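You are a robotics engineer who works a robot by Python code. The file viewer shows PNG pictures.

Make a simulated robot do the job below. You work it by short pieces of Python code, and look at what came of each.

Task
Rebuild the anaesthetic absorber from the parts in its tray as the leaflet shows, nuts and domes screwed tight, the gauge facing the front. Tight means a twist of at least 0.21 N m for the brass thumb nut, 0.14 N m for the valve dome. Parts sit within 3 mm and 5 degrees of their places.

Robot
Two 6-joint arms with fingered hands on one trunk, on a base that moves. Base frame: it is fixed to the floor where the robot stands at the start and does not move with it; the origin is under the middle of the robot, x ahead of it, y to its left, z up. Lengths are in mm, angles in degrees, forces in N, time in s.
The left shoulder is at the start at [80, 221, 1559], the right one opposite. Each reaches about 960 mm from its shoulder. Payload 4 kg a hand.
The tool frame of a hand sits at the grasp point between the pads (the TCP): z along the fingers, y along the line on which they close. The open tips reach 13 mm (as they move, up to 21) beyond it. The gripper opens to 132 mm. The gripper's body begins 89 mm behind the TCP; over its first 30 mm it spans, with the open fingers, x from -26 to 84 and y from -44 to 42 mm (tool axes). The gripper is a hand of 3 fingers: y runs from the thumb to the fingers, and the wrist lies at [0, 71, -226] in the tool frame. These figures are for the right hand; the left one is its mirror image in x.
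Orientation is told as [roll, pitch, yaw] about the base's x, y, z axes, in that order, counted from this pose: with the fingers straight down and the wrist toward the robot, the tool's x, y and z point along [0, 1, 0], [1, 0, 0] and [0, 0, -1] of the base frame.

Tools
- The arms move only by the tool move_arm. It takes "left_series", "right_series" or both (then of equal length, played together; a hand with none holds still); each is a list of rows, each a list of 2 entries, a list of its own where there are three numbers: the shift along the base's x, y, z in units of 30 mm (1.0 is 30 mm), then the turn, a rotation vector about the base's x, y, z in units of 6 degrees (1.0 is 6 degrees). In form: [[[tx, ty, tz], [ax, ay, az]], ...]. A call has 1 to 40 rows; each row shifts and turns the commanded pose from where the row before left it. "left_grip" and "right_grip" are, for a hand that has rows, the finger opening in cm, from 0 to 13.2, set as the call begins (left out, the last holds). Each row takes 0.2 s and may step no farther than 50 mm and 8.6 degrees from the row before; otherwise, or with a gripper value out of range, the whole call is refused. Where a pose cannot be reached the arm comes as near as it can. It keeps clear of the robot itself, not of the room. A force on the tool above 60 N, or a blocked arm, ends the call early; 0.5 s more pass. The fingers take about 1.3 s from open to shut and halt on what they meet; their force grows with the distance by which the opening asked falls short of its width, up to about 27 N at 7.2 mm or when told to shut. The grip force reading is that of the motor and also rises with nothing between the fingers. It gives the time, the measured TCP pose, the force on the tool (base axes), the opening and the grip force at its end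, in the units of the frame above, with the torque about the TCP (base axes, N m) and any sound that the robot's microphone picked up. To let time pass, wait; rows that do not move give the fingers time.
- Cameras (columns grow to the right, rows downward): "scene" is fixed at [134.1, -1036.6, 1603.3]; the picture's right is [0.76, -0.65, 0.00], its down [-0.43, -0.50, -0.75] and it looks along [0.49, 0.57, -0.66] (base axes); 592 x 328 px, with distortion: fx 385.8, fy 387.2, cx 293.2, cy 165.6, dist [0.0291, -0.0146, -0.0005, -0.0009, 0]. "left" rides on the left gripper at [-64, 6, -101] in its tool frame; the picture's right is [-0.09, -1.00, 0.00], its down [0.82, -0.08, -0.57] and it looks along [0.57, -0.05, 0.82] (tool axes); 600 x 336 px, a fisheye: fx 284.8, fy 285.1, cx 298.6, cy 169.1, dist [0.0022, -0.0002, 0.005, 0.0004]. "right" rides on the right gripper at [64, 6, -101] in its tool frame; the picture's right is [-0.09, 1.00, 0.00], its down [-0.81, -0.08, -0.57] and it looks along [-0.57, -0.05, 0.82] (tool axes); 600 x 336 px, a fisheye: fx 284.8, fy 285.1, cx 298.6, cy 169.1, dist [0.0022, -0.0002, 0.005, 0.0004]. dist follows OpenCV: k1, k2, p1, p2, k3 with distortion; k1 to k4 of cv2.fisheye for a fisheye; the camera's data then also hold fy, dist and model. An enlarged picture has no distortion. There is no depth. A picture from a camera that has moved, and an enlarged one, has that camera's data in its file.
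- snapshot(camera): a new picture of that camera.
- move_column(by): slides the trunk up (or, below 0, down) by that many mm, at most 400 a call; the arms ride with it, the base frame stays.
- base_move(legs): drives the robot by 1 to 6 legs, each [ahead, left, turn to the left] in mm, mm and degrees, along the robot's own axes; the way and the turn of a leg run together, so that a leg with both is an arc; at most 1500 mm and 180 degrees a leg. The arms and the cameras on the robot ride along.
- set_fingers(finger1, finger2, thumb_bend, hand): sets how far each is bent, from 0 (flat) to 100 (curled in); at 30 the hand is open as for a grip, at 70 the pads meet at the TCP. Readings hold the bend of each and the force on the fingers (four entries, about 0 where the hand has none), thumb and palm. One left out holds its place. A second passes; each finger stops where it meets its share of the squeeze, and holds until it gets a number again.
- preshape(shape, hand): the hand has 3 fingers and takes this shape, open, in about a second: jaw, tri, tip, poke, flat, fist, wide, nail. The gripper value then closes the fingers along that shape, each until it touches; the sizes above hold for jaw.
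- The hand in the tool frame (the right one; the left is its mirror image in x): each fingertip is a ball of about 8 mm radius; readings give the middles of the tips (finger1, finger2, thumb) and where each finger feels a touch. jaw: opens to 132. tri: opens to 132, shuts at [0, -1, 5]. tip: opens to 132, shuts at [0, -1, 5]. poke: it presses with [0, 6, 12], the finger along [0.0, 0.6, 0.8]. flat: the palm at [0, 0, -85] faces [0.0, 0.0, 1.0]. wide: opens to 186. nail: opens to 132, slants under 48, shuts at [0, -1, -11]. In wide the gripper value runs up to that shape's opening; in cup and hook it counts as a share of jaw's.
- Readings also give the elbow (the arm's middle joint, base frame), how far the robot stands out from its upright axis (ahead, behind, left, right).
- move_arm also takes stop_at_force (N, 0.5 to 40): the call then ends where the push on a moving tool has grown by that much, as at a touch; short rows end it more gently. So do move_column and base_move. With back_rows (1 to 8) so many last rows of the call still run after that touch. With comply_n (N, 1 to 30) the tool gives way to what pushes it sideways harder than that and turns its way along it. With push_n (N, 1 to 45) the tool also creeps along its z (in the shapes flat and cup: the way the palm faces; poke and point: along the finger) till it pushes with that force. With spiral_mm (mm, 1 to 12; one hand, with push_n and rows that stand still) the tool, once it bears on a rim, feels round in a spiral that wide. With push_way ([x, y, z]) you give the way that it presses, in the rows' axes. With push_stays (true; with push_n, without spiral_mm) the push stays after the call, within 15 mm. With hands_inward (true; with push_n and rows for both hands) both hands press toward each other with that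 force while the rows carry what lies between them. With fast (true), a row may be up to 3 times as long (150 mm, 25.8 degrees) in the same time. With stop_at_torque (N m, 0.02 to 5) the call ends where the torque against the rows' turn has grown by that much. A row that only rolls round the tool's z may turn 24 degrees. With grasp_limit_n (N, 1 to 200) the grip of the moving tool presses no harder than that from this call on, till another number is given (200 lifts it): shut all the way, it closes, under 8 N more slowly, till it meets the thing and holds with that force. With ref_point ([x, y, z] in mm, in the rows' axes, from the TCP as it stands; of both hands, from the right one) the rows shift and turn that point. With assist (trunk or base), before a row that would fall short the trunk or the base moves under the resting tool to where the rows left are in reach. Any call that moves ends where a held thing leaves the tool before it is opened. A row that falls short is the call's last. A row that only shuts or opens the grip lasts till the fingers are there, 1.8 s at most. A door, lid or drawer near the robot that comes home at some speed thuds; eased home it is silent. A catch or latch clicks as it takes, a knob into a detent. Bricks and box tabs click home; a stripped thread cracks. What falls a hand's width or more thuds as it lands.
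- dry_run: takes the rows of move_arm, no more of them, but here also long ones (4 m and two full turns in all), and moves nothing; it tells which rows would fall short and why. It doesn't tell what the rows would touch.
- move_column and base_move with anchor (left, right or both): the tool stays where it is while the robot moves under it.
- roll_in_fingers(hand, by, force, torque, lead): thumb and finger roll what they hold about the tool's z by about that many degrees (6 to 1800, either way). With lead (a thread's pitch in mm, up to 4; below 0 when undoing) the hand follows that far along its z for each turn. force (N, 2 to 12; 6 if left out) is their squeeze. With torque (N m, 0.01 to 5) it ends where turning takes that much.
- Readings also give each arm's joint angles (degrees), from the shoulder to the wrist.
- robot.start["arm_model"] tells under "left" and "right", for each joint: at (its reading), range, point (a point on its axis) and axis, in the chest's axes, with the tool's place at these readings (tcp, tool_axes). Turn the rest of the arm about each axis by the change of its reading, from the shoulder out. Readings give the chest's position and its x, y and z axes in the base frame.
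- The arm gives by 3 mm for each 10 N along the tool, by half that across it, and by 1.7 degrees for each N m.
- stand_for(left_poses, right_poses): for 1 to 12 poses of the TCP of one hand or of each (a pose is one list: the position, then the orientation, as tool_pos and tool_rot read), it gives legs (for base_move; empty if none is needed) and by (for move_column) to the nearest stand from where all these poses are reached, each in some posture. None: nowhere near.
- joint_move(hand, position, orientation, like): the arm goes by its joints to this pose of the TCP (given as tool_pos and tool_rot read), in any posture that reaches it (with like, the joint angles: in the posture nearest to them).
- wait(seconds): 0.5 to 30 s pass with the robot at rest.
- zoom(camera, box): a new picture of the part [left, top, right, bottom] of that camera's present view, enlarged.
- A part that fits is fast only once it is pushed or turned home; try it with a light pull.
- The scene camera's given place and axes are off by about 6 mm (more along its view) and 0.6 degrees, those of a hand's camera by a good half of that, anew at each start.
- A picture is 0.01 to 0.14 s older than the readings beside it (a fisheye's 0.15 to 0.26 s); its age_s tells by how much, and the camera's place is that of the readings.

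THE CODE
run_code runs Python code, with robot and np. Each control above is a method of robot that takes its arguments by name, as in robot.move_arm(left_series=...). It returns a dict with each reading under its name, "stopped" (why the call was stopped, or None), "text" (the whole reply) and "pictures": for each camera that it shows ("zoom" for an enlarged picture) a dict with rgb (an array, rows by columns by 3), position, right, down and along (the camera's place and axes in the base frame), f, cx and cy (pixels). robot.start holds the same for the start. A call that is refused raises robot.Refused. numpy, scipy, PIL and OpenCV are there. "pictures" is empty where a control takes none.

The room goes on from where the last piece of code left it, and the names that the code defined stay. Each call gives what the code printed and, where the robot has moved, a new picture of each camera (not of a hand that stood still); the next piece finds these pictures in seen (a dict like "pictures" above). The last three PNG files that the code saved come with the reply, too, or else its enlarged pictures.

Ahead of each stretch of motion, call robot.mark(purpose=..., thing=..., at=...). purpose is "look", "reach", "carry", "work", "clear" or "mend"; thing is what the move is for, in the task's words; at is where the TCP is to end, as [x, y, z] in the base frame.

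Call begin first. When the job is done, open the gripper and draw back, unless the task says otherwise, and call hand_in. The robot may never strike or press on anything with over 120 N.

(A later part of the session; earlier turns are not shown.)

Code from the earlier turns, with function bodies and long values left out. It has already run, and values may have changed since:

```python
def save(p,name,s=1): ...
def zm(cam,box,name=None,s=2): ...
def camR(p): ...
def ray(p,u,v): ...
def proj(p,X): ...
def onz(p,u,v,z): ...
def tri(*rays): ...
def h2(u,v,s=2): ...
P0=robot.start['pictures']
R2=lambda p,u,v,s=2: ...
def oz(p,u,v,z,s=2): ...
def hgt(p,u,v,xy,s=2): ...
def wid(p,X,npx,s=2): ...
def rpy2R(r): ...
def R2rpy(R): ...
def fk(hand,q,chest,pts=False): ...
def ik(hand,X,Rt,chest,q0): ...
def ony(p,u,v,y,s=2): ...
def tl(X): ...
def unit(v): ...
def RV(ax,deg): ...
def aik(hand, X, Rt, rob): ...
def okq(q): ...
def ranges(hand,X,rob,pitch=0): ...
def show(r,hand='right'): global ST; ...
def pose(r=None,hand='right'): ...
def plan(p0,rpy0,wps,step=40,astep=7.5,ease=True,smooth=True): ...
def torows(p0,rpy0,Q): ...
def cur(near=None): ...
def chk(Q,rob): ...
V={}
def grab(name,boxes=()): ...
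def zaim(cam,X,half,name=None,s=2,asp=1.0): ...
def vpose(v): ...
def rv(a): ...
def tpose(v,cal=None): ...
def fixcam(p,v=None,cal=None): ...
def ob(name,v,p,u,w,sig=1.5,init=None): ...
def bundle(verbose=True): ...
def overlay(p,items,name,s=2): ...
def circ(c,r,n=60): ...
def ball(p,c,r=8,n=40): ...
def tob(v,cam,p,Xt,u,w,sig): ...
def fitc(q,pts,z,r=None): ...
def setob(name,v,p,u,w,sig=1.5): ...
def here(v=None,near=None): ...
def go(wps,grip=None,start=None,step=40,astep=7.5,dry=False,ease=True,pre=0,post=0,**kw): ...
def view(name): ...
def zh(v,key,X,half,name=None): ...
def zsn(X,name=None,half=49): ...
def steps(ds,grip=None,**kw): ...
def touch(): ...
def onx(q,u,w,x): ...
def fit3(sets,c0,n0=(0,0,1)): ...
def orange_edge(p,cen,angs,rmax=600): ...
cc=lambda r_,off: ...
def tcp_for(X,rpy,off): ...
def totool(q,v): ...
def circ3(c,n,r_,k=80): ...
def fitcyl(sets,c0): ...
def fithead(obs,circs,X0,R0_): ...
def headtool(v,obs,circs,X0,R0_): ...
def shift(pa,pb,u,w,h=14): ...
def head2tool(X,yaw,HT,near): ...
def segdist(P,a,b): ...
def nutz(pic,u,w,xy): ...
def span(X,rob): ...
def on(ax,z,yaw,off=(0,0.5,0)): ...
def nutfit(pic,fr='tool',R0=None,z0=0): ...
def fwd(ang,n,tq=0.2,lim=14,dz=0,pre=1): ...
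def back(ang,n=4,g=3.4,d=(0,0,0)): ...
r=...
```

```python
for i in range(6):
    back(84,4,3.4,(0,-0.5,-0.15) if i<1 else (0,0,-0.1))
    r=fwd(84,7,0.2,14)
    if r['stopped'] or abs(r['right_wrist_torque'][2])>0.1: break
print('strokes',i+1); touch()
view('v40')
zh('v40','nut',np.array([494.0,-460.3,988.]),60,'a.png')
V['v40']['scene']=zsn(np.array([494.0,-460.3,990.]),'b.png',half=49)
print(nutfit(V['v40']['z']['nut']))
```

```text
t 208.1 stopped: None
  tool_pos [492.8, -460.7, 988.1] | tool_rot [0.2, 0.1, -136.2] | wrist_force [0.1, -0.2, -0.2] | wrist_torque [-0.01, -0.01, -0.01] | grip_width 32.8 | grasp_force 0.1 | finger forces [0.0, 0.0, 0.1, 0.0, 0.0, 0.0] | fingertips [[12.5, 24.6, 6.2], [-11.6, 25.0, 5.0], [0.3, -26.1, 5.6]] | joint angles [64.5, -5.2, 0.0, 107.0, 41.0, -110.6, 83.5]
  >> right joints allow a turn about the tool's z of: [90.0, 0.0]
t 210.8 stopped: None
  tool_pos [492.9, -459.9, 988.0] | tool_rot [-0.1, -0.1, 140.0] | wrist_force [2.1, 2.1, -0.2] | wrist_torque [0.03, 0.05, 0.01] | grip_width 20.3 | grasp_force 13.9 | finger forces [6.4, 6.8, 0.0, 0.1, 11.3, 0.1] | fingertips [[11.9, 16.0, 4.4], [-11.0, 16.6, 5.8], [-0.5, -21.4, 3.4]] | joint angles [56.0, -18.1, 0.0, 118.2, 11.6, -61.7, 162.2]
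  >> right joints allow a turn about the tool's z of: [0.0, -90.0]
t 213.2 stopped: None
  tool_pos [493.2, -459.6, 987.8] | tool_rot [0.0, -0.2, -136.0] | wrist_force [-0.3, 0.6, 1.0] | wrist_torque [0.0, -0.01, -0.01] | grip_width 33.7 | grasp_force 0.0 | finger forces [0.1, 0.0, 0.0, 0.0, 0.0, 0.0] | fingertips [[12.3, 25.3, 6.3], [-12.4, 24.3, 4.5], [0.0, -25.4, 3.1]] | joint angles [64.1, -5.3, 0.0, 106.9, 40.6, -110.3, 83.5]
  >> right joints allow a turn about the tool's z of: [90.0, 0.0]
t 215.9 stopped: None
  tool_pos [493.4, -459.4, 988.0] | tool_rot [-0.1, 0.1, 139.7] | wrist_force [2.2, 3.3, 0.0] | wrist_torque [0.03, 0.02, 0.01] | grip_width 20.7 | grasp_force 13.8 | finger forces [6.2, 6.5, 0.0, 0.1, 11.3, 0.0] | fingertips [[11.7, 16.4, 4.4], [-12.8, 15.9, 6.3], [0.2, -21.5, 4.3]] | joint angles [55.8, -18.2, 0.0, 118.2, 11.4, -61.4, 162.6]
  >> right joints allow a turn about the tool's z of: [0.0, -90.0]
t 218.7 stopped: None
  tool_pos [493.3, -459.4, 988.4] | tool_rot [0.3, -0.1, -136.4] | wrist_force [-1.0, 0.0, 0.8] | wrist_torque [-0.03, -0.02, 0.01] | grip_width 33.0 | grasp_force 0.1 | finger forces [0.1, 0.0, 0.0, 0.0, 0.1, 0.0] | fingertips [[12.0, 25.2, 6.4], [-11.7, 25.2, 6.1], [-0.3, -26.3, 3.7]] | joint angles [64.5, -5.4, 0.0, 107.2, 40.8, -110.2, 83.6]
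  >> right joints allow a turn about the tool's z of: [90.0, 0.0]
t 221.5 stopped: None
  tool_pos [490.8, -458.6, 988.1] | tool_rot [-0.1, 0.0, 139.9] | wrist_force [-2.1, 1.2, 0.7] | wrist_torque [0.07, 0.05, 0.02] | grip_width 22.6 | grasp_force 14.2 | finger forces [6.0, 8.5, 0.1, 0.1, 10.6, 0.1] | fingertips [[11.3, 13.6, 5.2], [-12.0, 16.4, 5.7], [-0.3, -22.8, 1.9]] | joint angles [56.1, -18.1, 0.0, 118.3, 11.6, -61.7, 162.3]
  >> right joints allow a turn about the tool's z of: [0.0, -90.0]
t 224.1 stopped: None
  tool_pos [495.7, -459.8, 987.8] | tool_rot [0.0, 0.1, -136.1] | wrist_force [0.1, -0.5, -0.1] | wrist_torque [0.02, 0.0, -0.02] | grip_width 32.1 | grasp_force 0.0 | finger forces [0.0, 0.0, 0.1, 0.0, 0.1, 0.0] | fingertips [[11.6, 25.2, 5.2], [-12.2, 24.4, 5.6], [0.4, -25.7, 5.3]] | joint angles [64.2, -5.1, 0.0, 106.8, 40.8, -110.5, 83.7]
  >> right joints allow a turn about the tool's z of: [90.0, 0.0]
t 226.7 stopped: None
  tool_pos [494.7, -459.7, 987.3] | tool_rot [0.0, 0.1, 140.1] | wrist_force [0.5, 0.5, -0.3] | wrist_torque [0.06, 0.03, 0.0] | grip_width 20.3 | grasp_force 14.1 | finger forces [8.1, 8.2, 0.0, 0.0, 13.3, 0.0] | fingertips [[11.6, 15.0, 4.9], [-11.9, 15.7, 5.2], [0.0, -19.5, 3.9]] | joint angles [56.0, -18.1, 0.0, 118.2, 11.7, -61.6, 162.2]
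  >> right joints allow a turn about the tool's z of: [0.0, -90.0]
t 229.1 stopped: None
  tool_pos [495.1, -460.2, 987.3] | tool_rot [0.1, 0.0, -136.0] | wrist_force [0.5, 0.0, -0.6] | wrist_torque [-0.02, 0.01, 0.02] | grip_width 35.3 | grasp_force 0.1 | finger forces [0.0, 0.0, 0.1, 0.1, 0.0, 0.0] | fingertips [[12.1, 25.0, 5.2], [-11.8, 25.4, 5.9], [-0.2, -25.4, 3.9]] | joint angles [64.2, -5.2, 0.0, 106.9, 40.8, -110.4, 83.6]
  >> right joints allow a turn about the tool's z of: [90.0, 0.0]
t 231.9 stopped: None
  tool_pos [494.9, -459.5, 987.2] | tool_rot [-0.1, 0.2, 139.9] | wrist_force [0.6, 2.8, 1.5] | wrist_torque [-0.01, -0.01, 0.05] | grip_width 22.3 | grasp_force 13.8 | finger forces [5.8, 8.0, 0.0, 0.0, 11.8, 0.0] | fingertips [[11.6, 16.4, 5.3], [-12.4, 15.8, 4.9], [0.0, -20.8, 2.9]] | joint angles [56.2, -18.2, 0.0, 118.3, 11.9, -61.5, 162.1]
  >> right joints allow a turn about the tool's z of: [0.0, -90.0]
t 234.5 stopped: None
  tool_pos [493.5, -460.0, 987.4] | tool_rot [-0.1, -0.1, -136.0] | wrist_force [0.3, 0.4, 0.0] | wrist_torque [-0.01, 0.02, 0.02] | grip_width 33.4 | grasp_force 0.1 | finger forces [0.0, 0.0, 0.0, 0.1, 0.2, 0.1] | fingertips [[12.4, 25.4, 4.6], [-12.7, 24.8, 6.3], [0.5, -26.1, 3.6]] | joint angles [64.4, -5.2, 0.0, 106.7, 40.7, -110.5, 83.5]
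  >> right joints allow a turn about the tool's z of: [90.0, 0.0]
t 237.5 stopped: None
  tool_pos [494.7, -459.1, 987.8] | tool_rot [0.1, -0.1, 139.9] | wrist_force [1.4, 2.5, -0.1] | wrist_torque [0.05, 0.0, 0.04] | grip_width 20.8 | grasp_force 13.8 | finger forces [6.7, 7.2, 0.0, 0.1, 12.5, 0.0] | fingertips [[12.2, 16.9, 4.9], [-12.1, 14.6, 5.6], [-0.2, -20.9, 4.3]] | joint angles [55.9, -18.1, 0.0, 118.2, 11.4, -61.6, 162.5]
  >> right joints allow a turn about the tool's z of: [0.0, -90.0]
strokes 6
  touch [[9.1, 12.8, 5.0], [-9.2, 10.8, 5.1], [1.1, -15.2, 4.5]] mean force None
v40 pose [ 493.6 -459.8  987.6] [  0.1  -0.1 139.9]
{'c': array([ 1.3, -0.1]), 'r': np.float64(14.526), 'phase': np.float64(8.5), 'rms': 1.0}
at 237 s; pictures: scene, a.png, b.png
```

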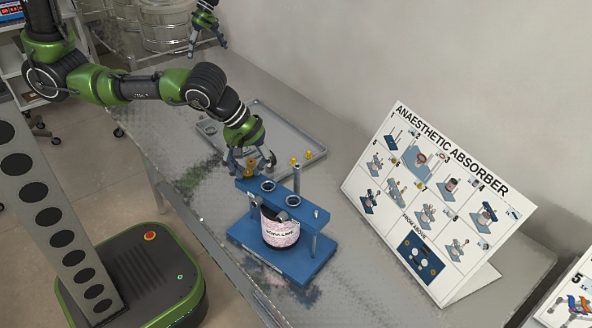

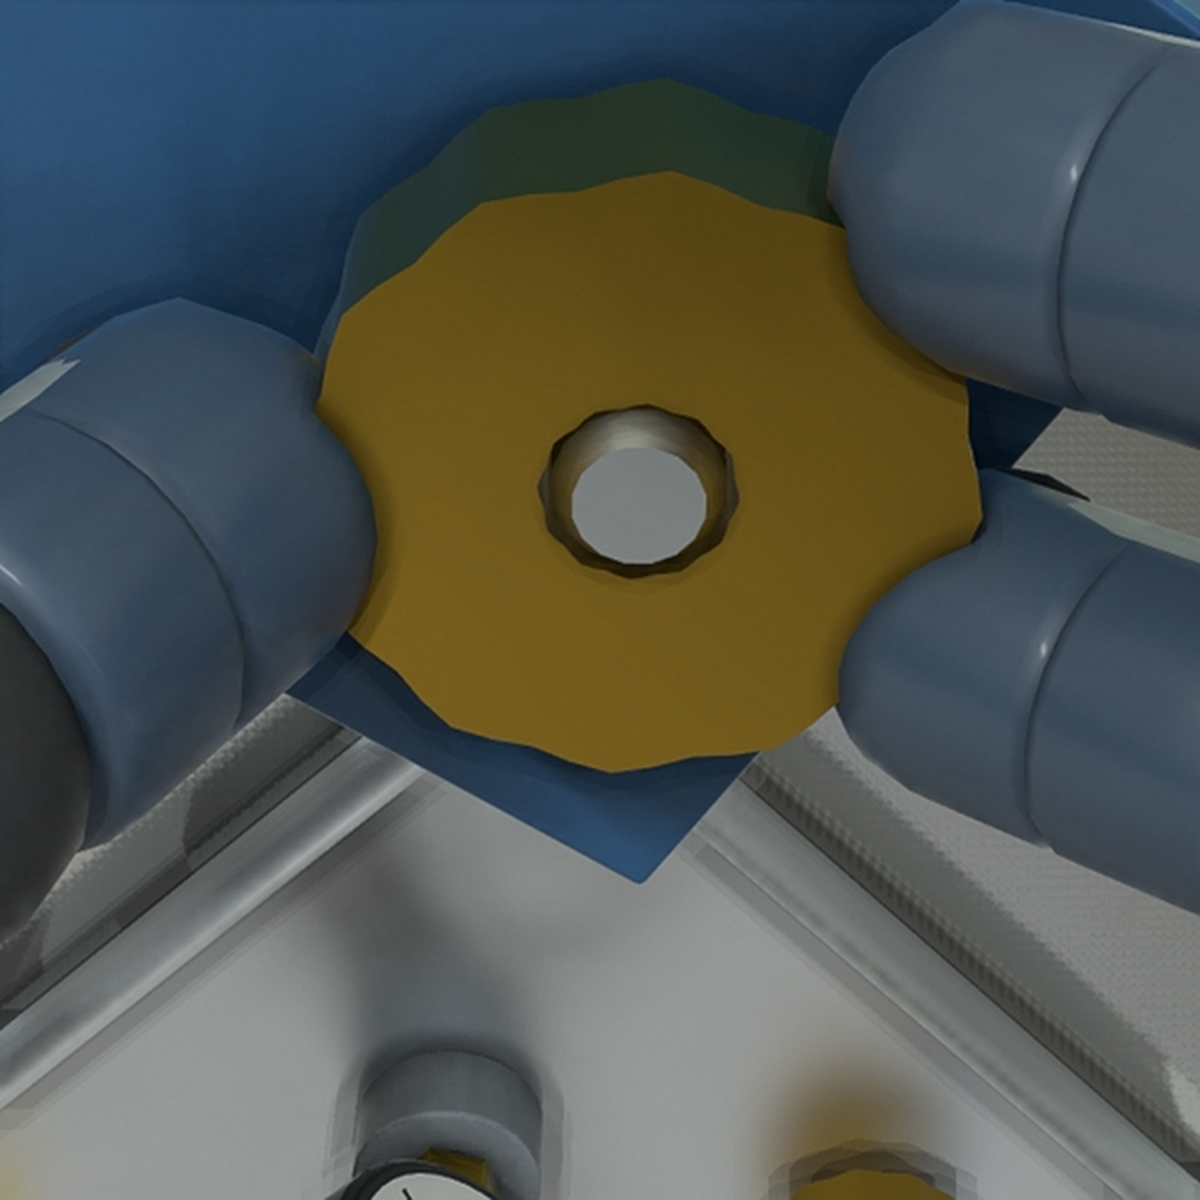

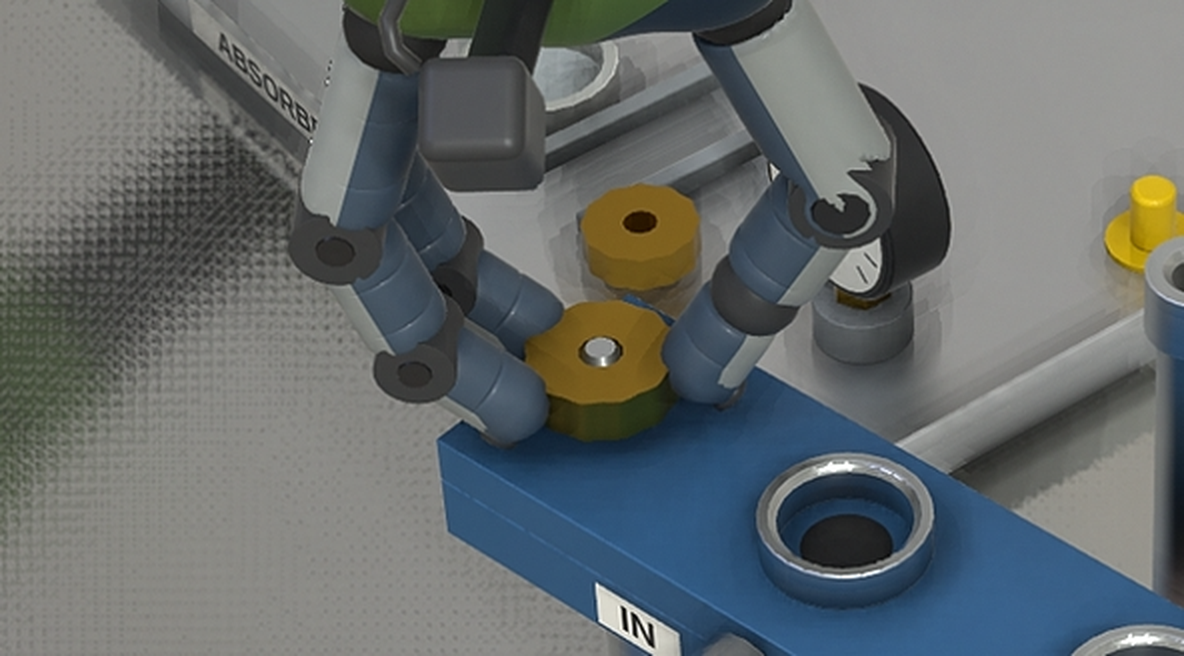

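```python
for i in range(4):
    back(84,4,3.4,(0.2,-0.1,-0.5) if i<1 else (0,0,-0.2))
    r=fwd(84,7,0.2,14)
    if r['stopped'] or abs(r['right_wrist_torque'][2])>0.1: break
print('strokes',i+1); touch()
view('v41')
zh('v41','nut',np.array([494.0,-460.3,988.]),60,'a.png')
V['v41']['scene']=zsn(np.array([494.0,-460.3,990.]),'b.png',half=49)
print(nutfit(V['v41']['z']['nut']))
```

```text
t 239.9 stopped: None
  tool_pos [494.1, -460.5, 988.0] | tool_rot [0.2, -0.1, -136.3] | wrist_force [0.1, -0.4, 0.5] | wrist_torque [-0.01, 0.03, -0.05] | grip_width 33.2 | grasp_force 0.0 | finger forces [0.1, 0.0, 0.0, 0.0, 0.0, 0.1] | fingertips [[11.0, 26.1, 5.7], [-11.9, 24.6, 6.3], [0.3, -26.1, 3.8]] | joint angles [64.3, -5.3, 0.0, 107.0, 40.8, -110.1, 83.5]
  >> right joints allow a turn about the tool's z of: [90.0, 0.0]
t 243.2 stopped: None
  tool_pos [495.5, -460.1, 986.4] | tool_rot [0.0, -0.1, 139.9] | wrist_force [-2.1, 1.7, -0.1] | wrist_torque [0.02, 0.04, 0.04] | grip_width 22.1 | grasp_force 14.2 | finger forces [7.2, 7.6, 0.1, 0.0, 11.7, 0.0] | fingertips [[11.4, 16.0, 5.2], [-12.2, 15.9, 5.4], [-0.3, -21.1, 2.9]] | joint angles [55.8, -18.0, 0.0, 118.0, 11.4, -61.6, 162.5]
  >> right joints allow a turn about the tool's z of: [0.0, -90.0]
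t 245.7 stopped: None
  tool_pos [492.3, -460.6, 986.5] | tool_rot [0.3, 0.0, -136.1] | wrist_force [0.4, -0.8, 0.1] | wrist_torque [0.01, -0.03, -0.04] | grip_width 34.0 | grasp_force 0.0 | finger forces [0.1, 0.0, 0.0, 0.0, 0.1, 0.0] | fingertips [[12.1, 25.2, 4.7], [-13.1, 24.9, 5.6], [-1.2, -26.7, 4.0]] | joint angles [64.4, -5.2, 0.0, 106.7, 40.7, -110.2, 83.4]
  >> right joints allow a turn about the tool's z of: [90.0, 0.0]
t 248.5 stopped: None
  tool_pos [492.2, -459.0, 986.0] | tool_rot [0.0, -0.1, 139.9] | wrist_force [-1.7, 1.6, -0.7] | wrist_torque [0.03, 0.06, 0.07] | grip_width 22.3 | grasp_force 14.1 | finger forces [8.2, 7.8, 0.1, 0.0, 10.2, 0.0] | fingertips [[12.3, 14.8, 4.6], [-12.1, 16.1, 4.7], [-0.4, -22.4, 3.0]] | joint angles [56.0, -18.2, 0.0, 118.1, 11.5, -61.4, 162.3]
  >> right joints allow a turn about the tool's z of: [0.0, -90.0]
t 250.9 stopped: None
  tool_pos [493.9, -458.6, 986.7] | tool_rot [0.0, 0.1, -135.9] | wrist_force [-0.4, -0.2, -0.9] | wrist_torque [0.03, -0.01, 0.02] | grip_width 36.0 | grasp_force 0.0 | finger forces [0.1, 0.0, 0.1, 0.0, 0.0, 0.0] | fingertips [[11.9, 24.5, 4.9], [-12.3, 24.2, 4.5], [0.6, -26.1, 4.5]] | joint angles [64.2, -5.2, 0.0, 106.6, 40.8, -110.3, 83.4]
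  >> right joints allow a turn about the tool's z of: [90.0, 0.0]
t 253.7 stopped: None
  tool_pos [493.4, -459.0, 986.7] | tool_rot [-0.1, 0.1, 139.9] | wrist_force [-1.0, 1.9, -0.6] | wrist_torque [0.04, 0.02, 0.05] | grip_width 23.4 | grasp_force 14.5 | finger forces [7.9, 6.9, 0.0, 0.0, 9.8, 0.0] | fingertips [[11.8, 15.1, 5.3], [-12.1, 16.1, 5.3], [0.6, -20.4, 2.6]] | joint angles [55.9, -18.1, 0.0, 118.0, 11.5, -61.4, 162.3]
  >> right joints allow a turn about the tool's z of: [0.0, -90.0]
t 256.3 stopped: None
  tool_pos [493.7, -459.0, 986.7] | tool_rot [0.1, 0.0, -136.0] | wrist_force [0.1, 0.1, -0.2] | wrist_torque [0.02, 0.0, -0.01] | grip_width 33.8 | grasp_force 0.0 | finger forces [0.0, 0.1, 0.0, 0.1, 0.0, 0.0] | fingertips [[11.9, 25.0, 4.5], [-12.2, 25.9, 5.1], [0.7, -26.2, 4.0]] | joint angles [64.3, -5.2, 0.0, 106.6, 40.7, -110.2, 83.2]
  >> right joints allow a turn about the tool's z of: [90.0, 0.0]
t 259.1 stopped: None
  tool_pos [493.7, -458.6, 986.3] | tool_rot [0.1, 0.1, 139.9] | wrist_force [-2.0, 1.1, -0.8] | wrist_torque [0.06, 0.04, 0.05] | grip_width 21.9 | grasp_force 12.2 | finger forces [6.0, 6.0, 0.0, 0.0, 7.9, 0.0] | fingertips [[11.4, 16.7, 4.8], [-12.3, 15.5, 4.7], [0.3, -20.9, 4.1]] | joint angles [55.7, -18.2, 0.0, 118.0, 11.3, -61.1, 162.5]
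  >> right joints allow a turn about the tool's z of: [0.0, -90.0]
strokes 4
  touch [[7.9, 12.3, 4.6], [-8.2, 11.5, 5.3], [0.6, -15.2, 3.5]] mean force None
v41 pose [ 493.5 -459.   986.4] [  0.1   0.1 139.9]
{'c': array([ 1. , -0.4]), 'r': np.float64(14.563), 'phase': np.float64(-3.2), 'rms': 0.85}
at 259 s; pictures: scene, a.png, b.png
```

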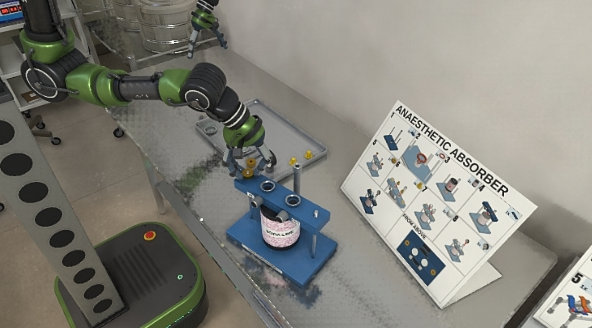

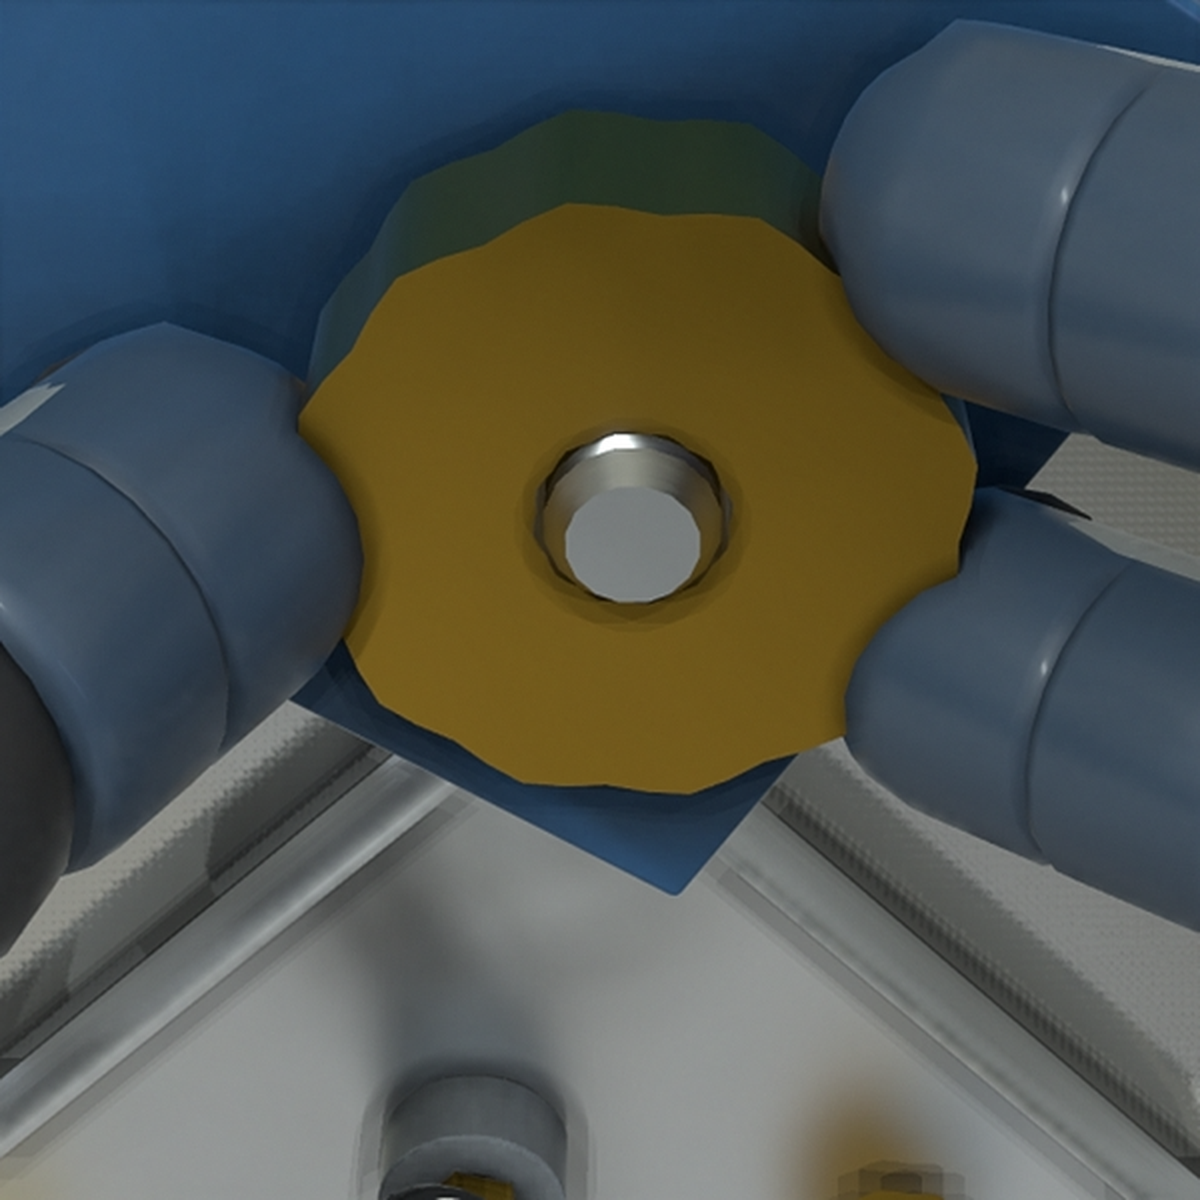

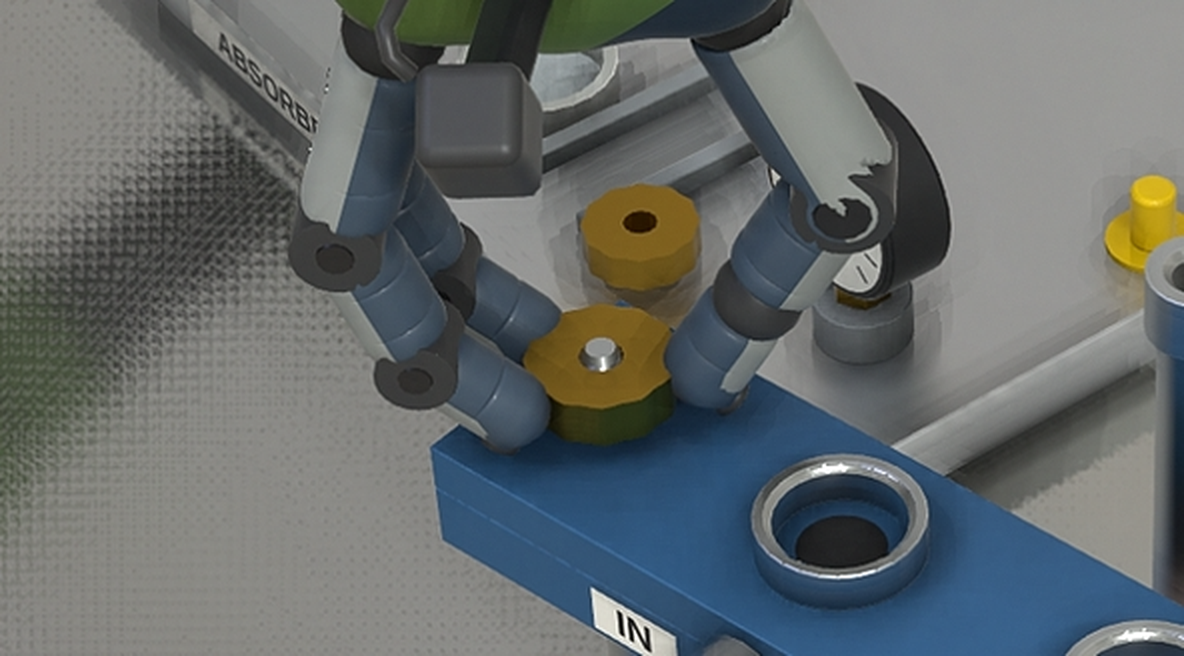

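```python
for i in range(3):
    back(84,4,3.4,(0.2,-0.6,-0.6) if i<1 else (0,0,-0.3))
    r=fwd(84,8,0.2,14)
    if r['stopped'] or abs(r['right_wrist_torque'][2])>0.1: break
print('strokes',i+1); touch()
view('v42')
zh('v42','nut',np.array([494.0,-460.3,988.]),60,'a.png')
V['v42']['scene']=zsn(np.array([494.0,-460.3,990.]),'b.png',half=49)
V['v42']['scene2']=zsn(np.array([525.0,-600.3,960.]),'c.png',half=49)
print(nutfit(V['v42']['z']['nut']))
```

```text
t 261.6 stopped: None
  tool_pos [494.2, -460.5, 985.9] | tool_rot [0.3, 0.0, -136.1] | wrist_force [-0.5, -0.1, -0.4] | wrist_torque [-0.01, 0.02, -0.01] | grip_width 33.9 | grasp_force 0.1 | finger forces [0.1, 0.1, 0.0, 0.0, 0.1, 0.0] | fingertips [[11.5, 25.0, 5.4], [-11.5, 25.5, 6.3], [-0.8, -25.9, 4.3]] | joint angles [64.2, -5.3, 0.0, 106.6, 40.6, -109.9, 83.3]
  >> right joints allow a turn about the tool's z of: [90.0, 0.0]
t 264.4 stopped: None
  tool_pos [493.9, -460.1, 984.5] | tool_rot [-0.2, -0.3, 140.2] | wrist_force [-2.5, -0.3, -0.4] | wrist_torque [0.0, 0.06, 0.03] | grip_width 23.2 | grasp_force 13.9 | finger forces [4.7, 6.9, 0.1, 0.0, 9.7, 0.1] | fingertips [[12.0, 14.8, 3.6], [-12.0, 16.2, 5.0], [-0.1, -21.2, 3.4]] | joint angles [56.2, -17.9, 0.0, 117.7, 11.9, -61.6, 161.9]
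  >> right joints allow a turn about the tool's z of: [0.0, -90.0]
t 266.8 stopped: None
  tool_pos [494.3, -459.4, 985.2] | tool_rot [-0.1, 0.1, -136.1] | wrist_force [0.5, -0.2, -0.1] | wrist_torque [0.04, -0.02, 0.0] | grip_width 32.6 | grasp_force 0.1 | finger forces [0.1, 0.0, 0.0, 0.0, 0.1, 0.1] | fingertips [[11.9, 25.7, 4.9], [-12.0, 25.6, 6.9], [-0.3, -26.2, 3.3]] | joint angles [64.2, -5.1, 0.0, 106.5, 40.7, -110.2, 83.5]
  >> right joints allow a turn about the tool's z of: [90.0, 0.0]
t 269.8 stopped: None
  tool_pos [494.2, -459.4, 984.3] | tool_rot [-0.2, -0.3, 139.7] | wrist_force [-0.4, 2.7, 0.8] | wrist_torque [0.05, -0.01, 0.06] | grip_width 19.9 | grasp_force 13.9 | finger forces [8.0, 9.0, 0.0, 0.0, 11.6, 0.0] | fingertips [[12.2, 14.4, 4.8], [-12.0, 17.8, 5.4], [0.2, -20.0, 3.8]] | joint angles [56.0, -17.8, 0.0, 117.6, 11.4, -61.5, 162.5]
  >> right joints allow a turn about the tool's z of: [0.0, -90.0]
t 272.2 stopped: None
  tool_pos [494.5, -459.8, 984.2] | tool_rot [0.0, -0.1, -136.3] | wrist_force [0.1, -0.4, 0.3] | wrist_torque [-0.01, -0.01, 0.0] | grip_width 34.0 | grasp_force 0.0 | finger forces [0.0, 0.1, 0.0, 0.1, 0.0, 0.0] | fingertips [[12.3, 24.5, 5.9], [-12.2, 24.9, 4.9], [0.3, -25.5, 4.2]] | joint angles [64.4, -5.2, 0.0, 106.3, 40.7, -109.9, 83.4]
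  >> right joints allow a turn about the tool's z of: [90.0, -10.0]
t 275.4 stopped: None
  tool_pos [494.3, -459.5, 984.0] | tool_rot [-0.1, 0.0, 140.0] | wrist_force [-1.8, -2.1, -0.5] | wrist_torque [0.04, 0.03, 0.05] | grip_width 22.3 | grasp_force 14.0 | finger forces [7.8, 6.9, 0.0, 0.0, 11.4, 0.0] | fingertips [[11.8, 15.2, 3.8], [-11.8, 16.9, 5.2], [0.8, -19.6, 2.9]] | joint angles [56.0, -18.0, 0.0, 117.7, 11.8, -61.3, 162.0]
  >> right joints allow a turn about the tool's z of: [0.0, -90.0]
strokes 3
  touch [[7.0, 12.0, 4.1], [-8.1, 12.0, 4.6], [0.9, -14.2, 3.7]] mean force None
v42 pose [ 493.9 -460.4  984.3] [ -0.1  -0.  140. ]
{'c': array([-0.3,  0.3]), 'r': np.float64(14.604), 'phase': np.float64(-13.0), 'rms': 1.01}
at 275 s; pictures: scene, a.png, b.png, c.png
```

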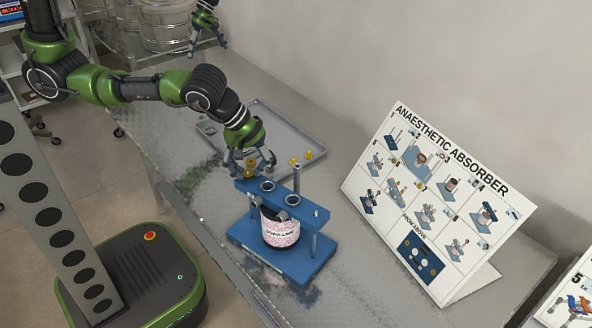

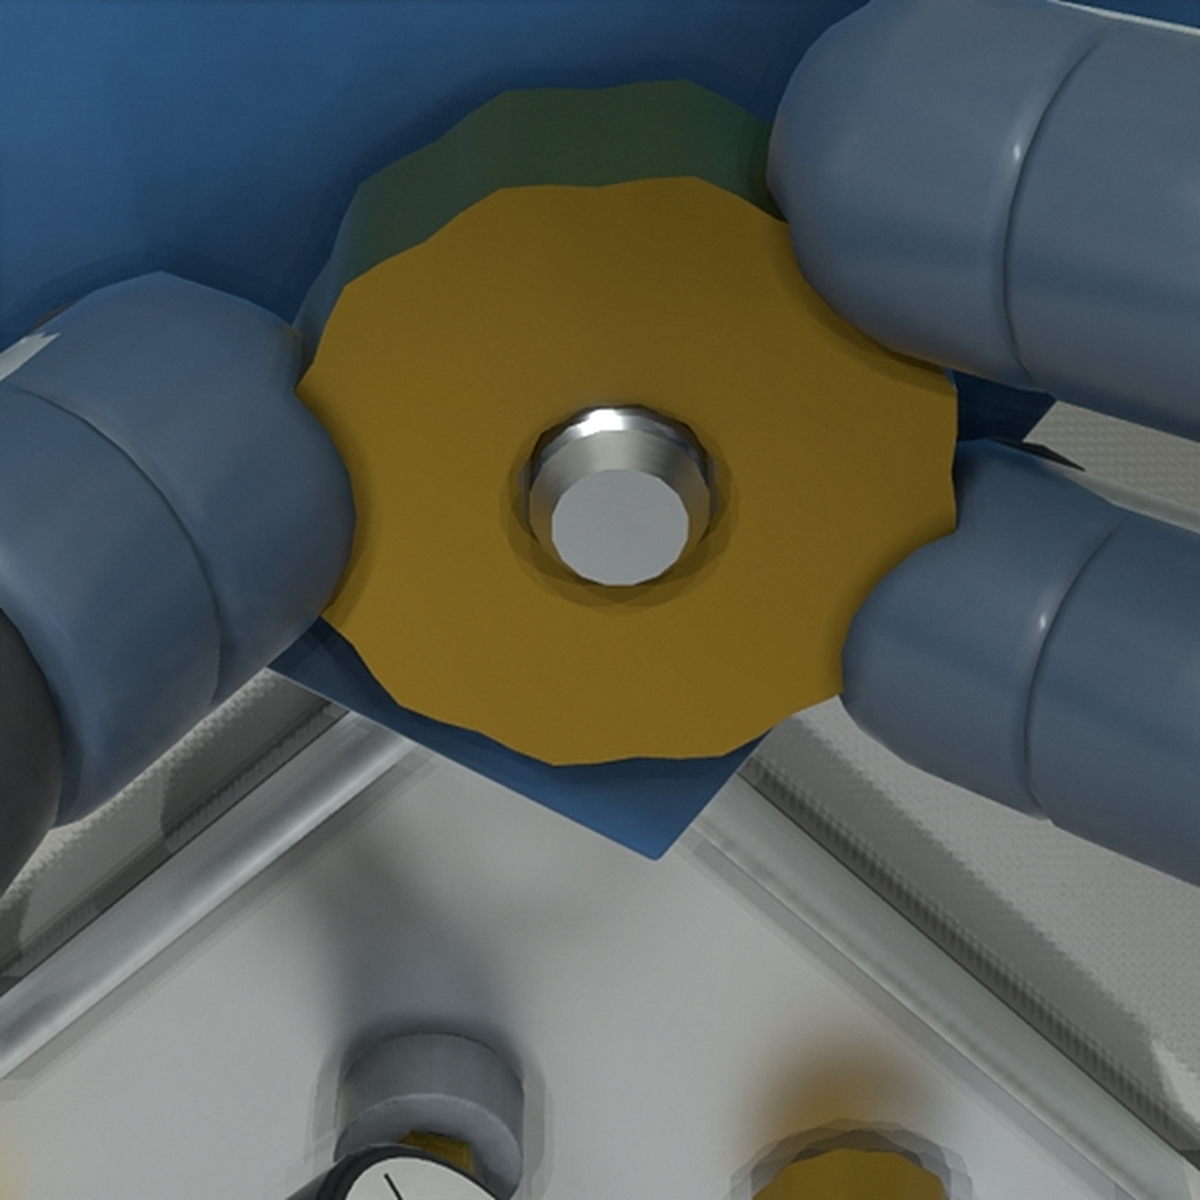

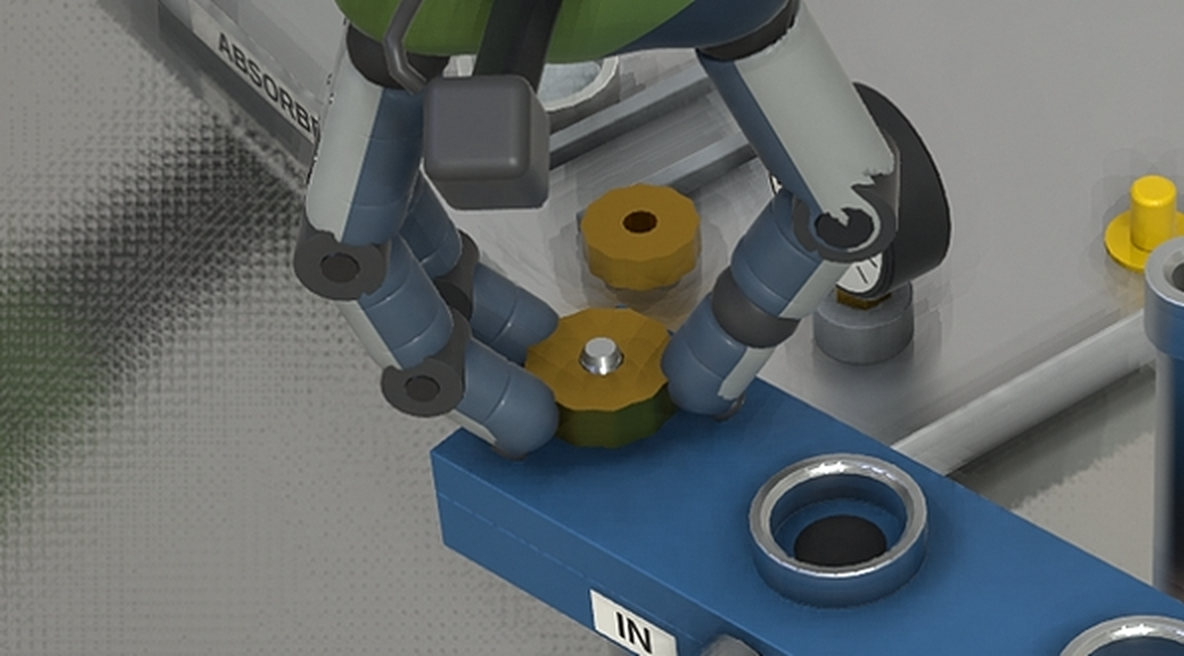

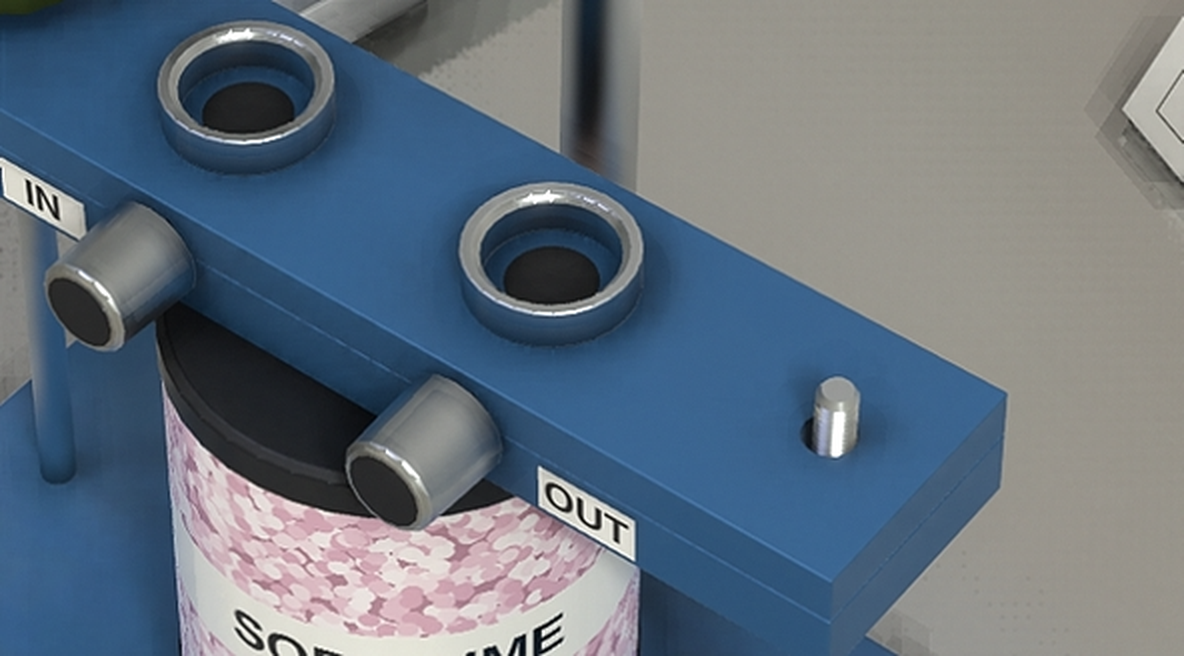

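```python
from PIL import Image
def same(p,name=None):
    # retake the same scene box as picture p
    P=P0['scene']; H,W=p['rgb'].shape[:2]
    print({k:(np.round(p[k],2) if k!='rgb' else p[k].shape) for k in p})
same(V['v29']['sR']); same(V['v42']['scene2'])
def sv(p,name,s=2): Image.fromarray(p['rgb']).resize((p['rgb'].shape[1]*s,p['rgb'].shape[0]*s),Image.BICUBIC).save(name)
sv(V['v29']['sR'],'a.png'); sv(V['v29']['sL'],'b.png')
```

```text
{'position': array([  134.1, -1036.6,  1603.3]), 'right': array([ 0.8, -0.7,  0. ]), 'down': array([-0.4, -0.5, -0.8]), 'along': array([ 0.5,  0.6, -0.7]), 'f': np.float64(2331.4), 'cx': np.float64(158.1), 'cy': np.float64(-127.4), 'age_s': np.float64(0.04), 'rgb': (328, 592, 3)}
{'position': array([  134.1, -1036.6,  1603.3]), 'right': array([ 0.8, -0.7,  0. ]), 'down': array([-0.4, -0.5, -0.8]), 'along': array([ 0.5,  0.6, -0.7]), 'f': np.float64(2331.4), 'cx': np.float64(278.9), 'cy': np.float64(-79.2), 'age_s': np.float64(0.05), 'rgb': (328, 592, 3)}
at 275 s; pictures: a.png, b.png
```

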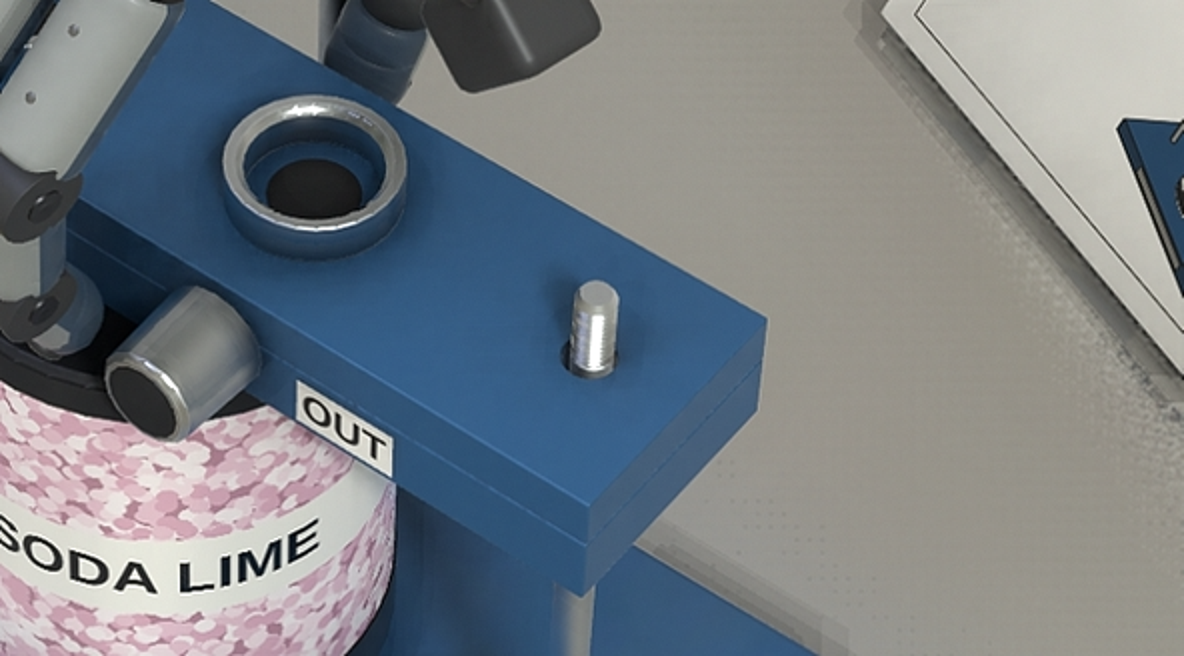

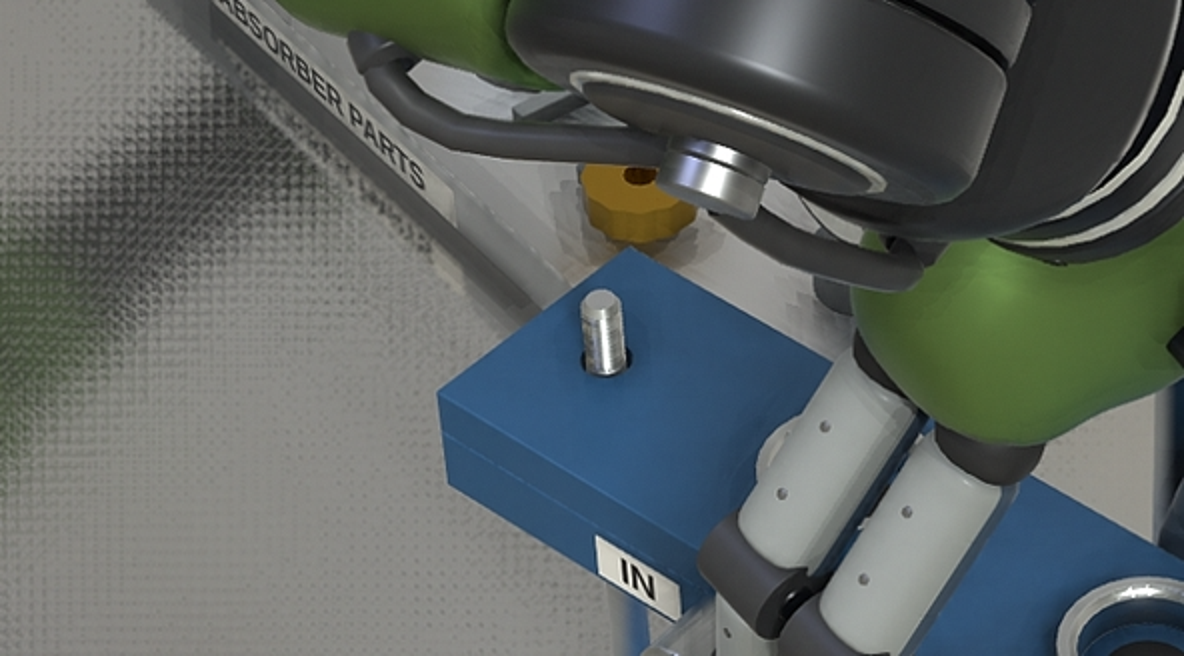

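```python
V['v42']['can']=zsn(np.array([513.6,-558.2,870.]),'a.png',half=70)
V['v42']['top']=zsn(np.array([513.6,-558.2,950.]),'b.png',half=60)
zh('v42','head',np.array([505.0,-520,960.]),150,'c.png')
```

```text
at 275 s; pictures: a.png, b.png, c.png
```

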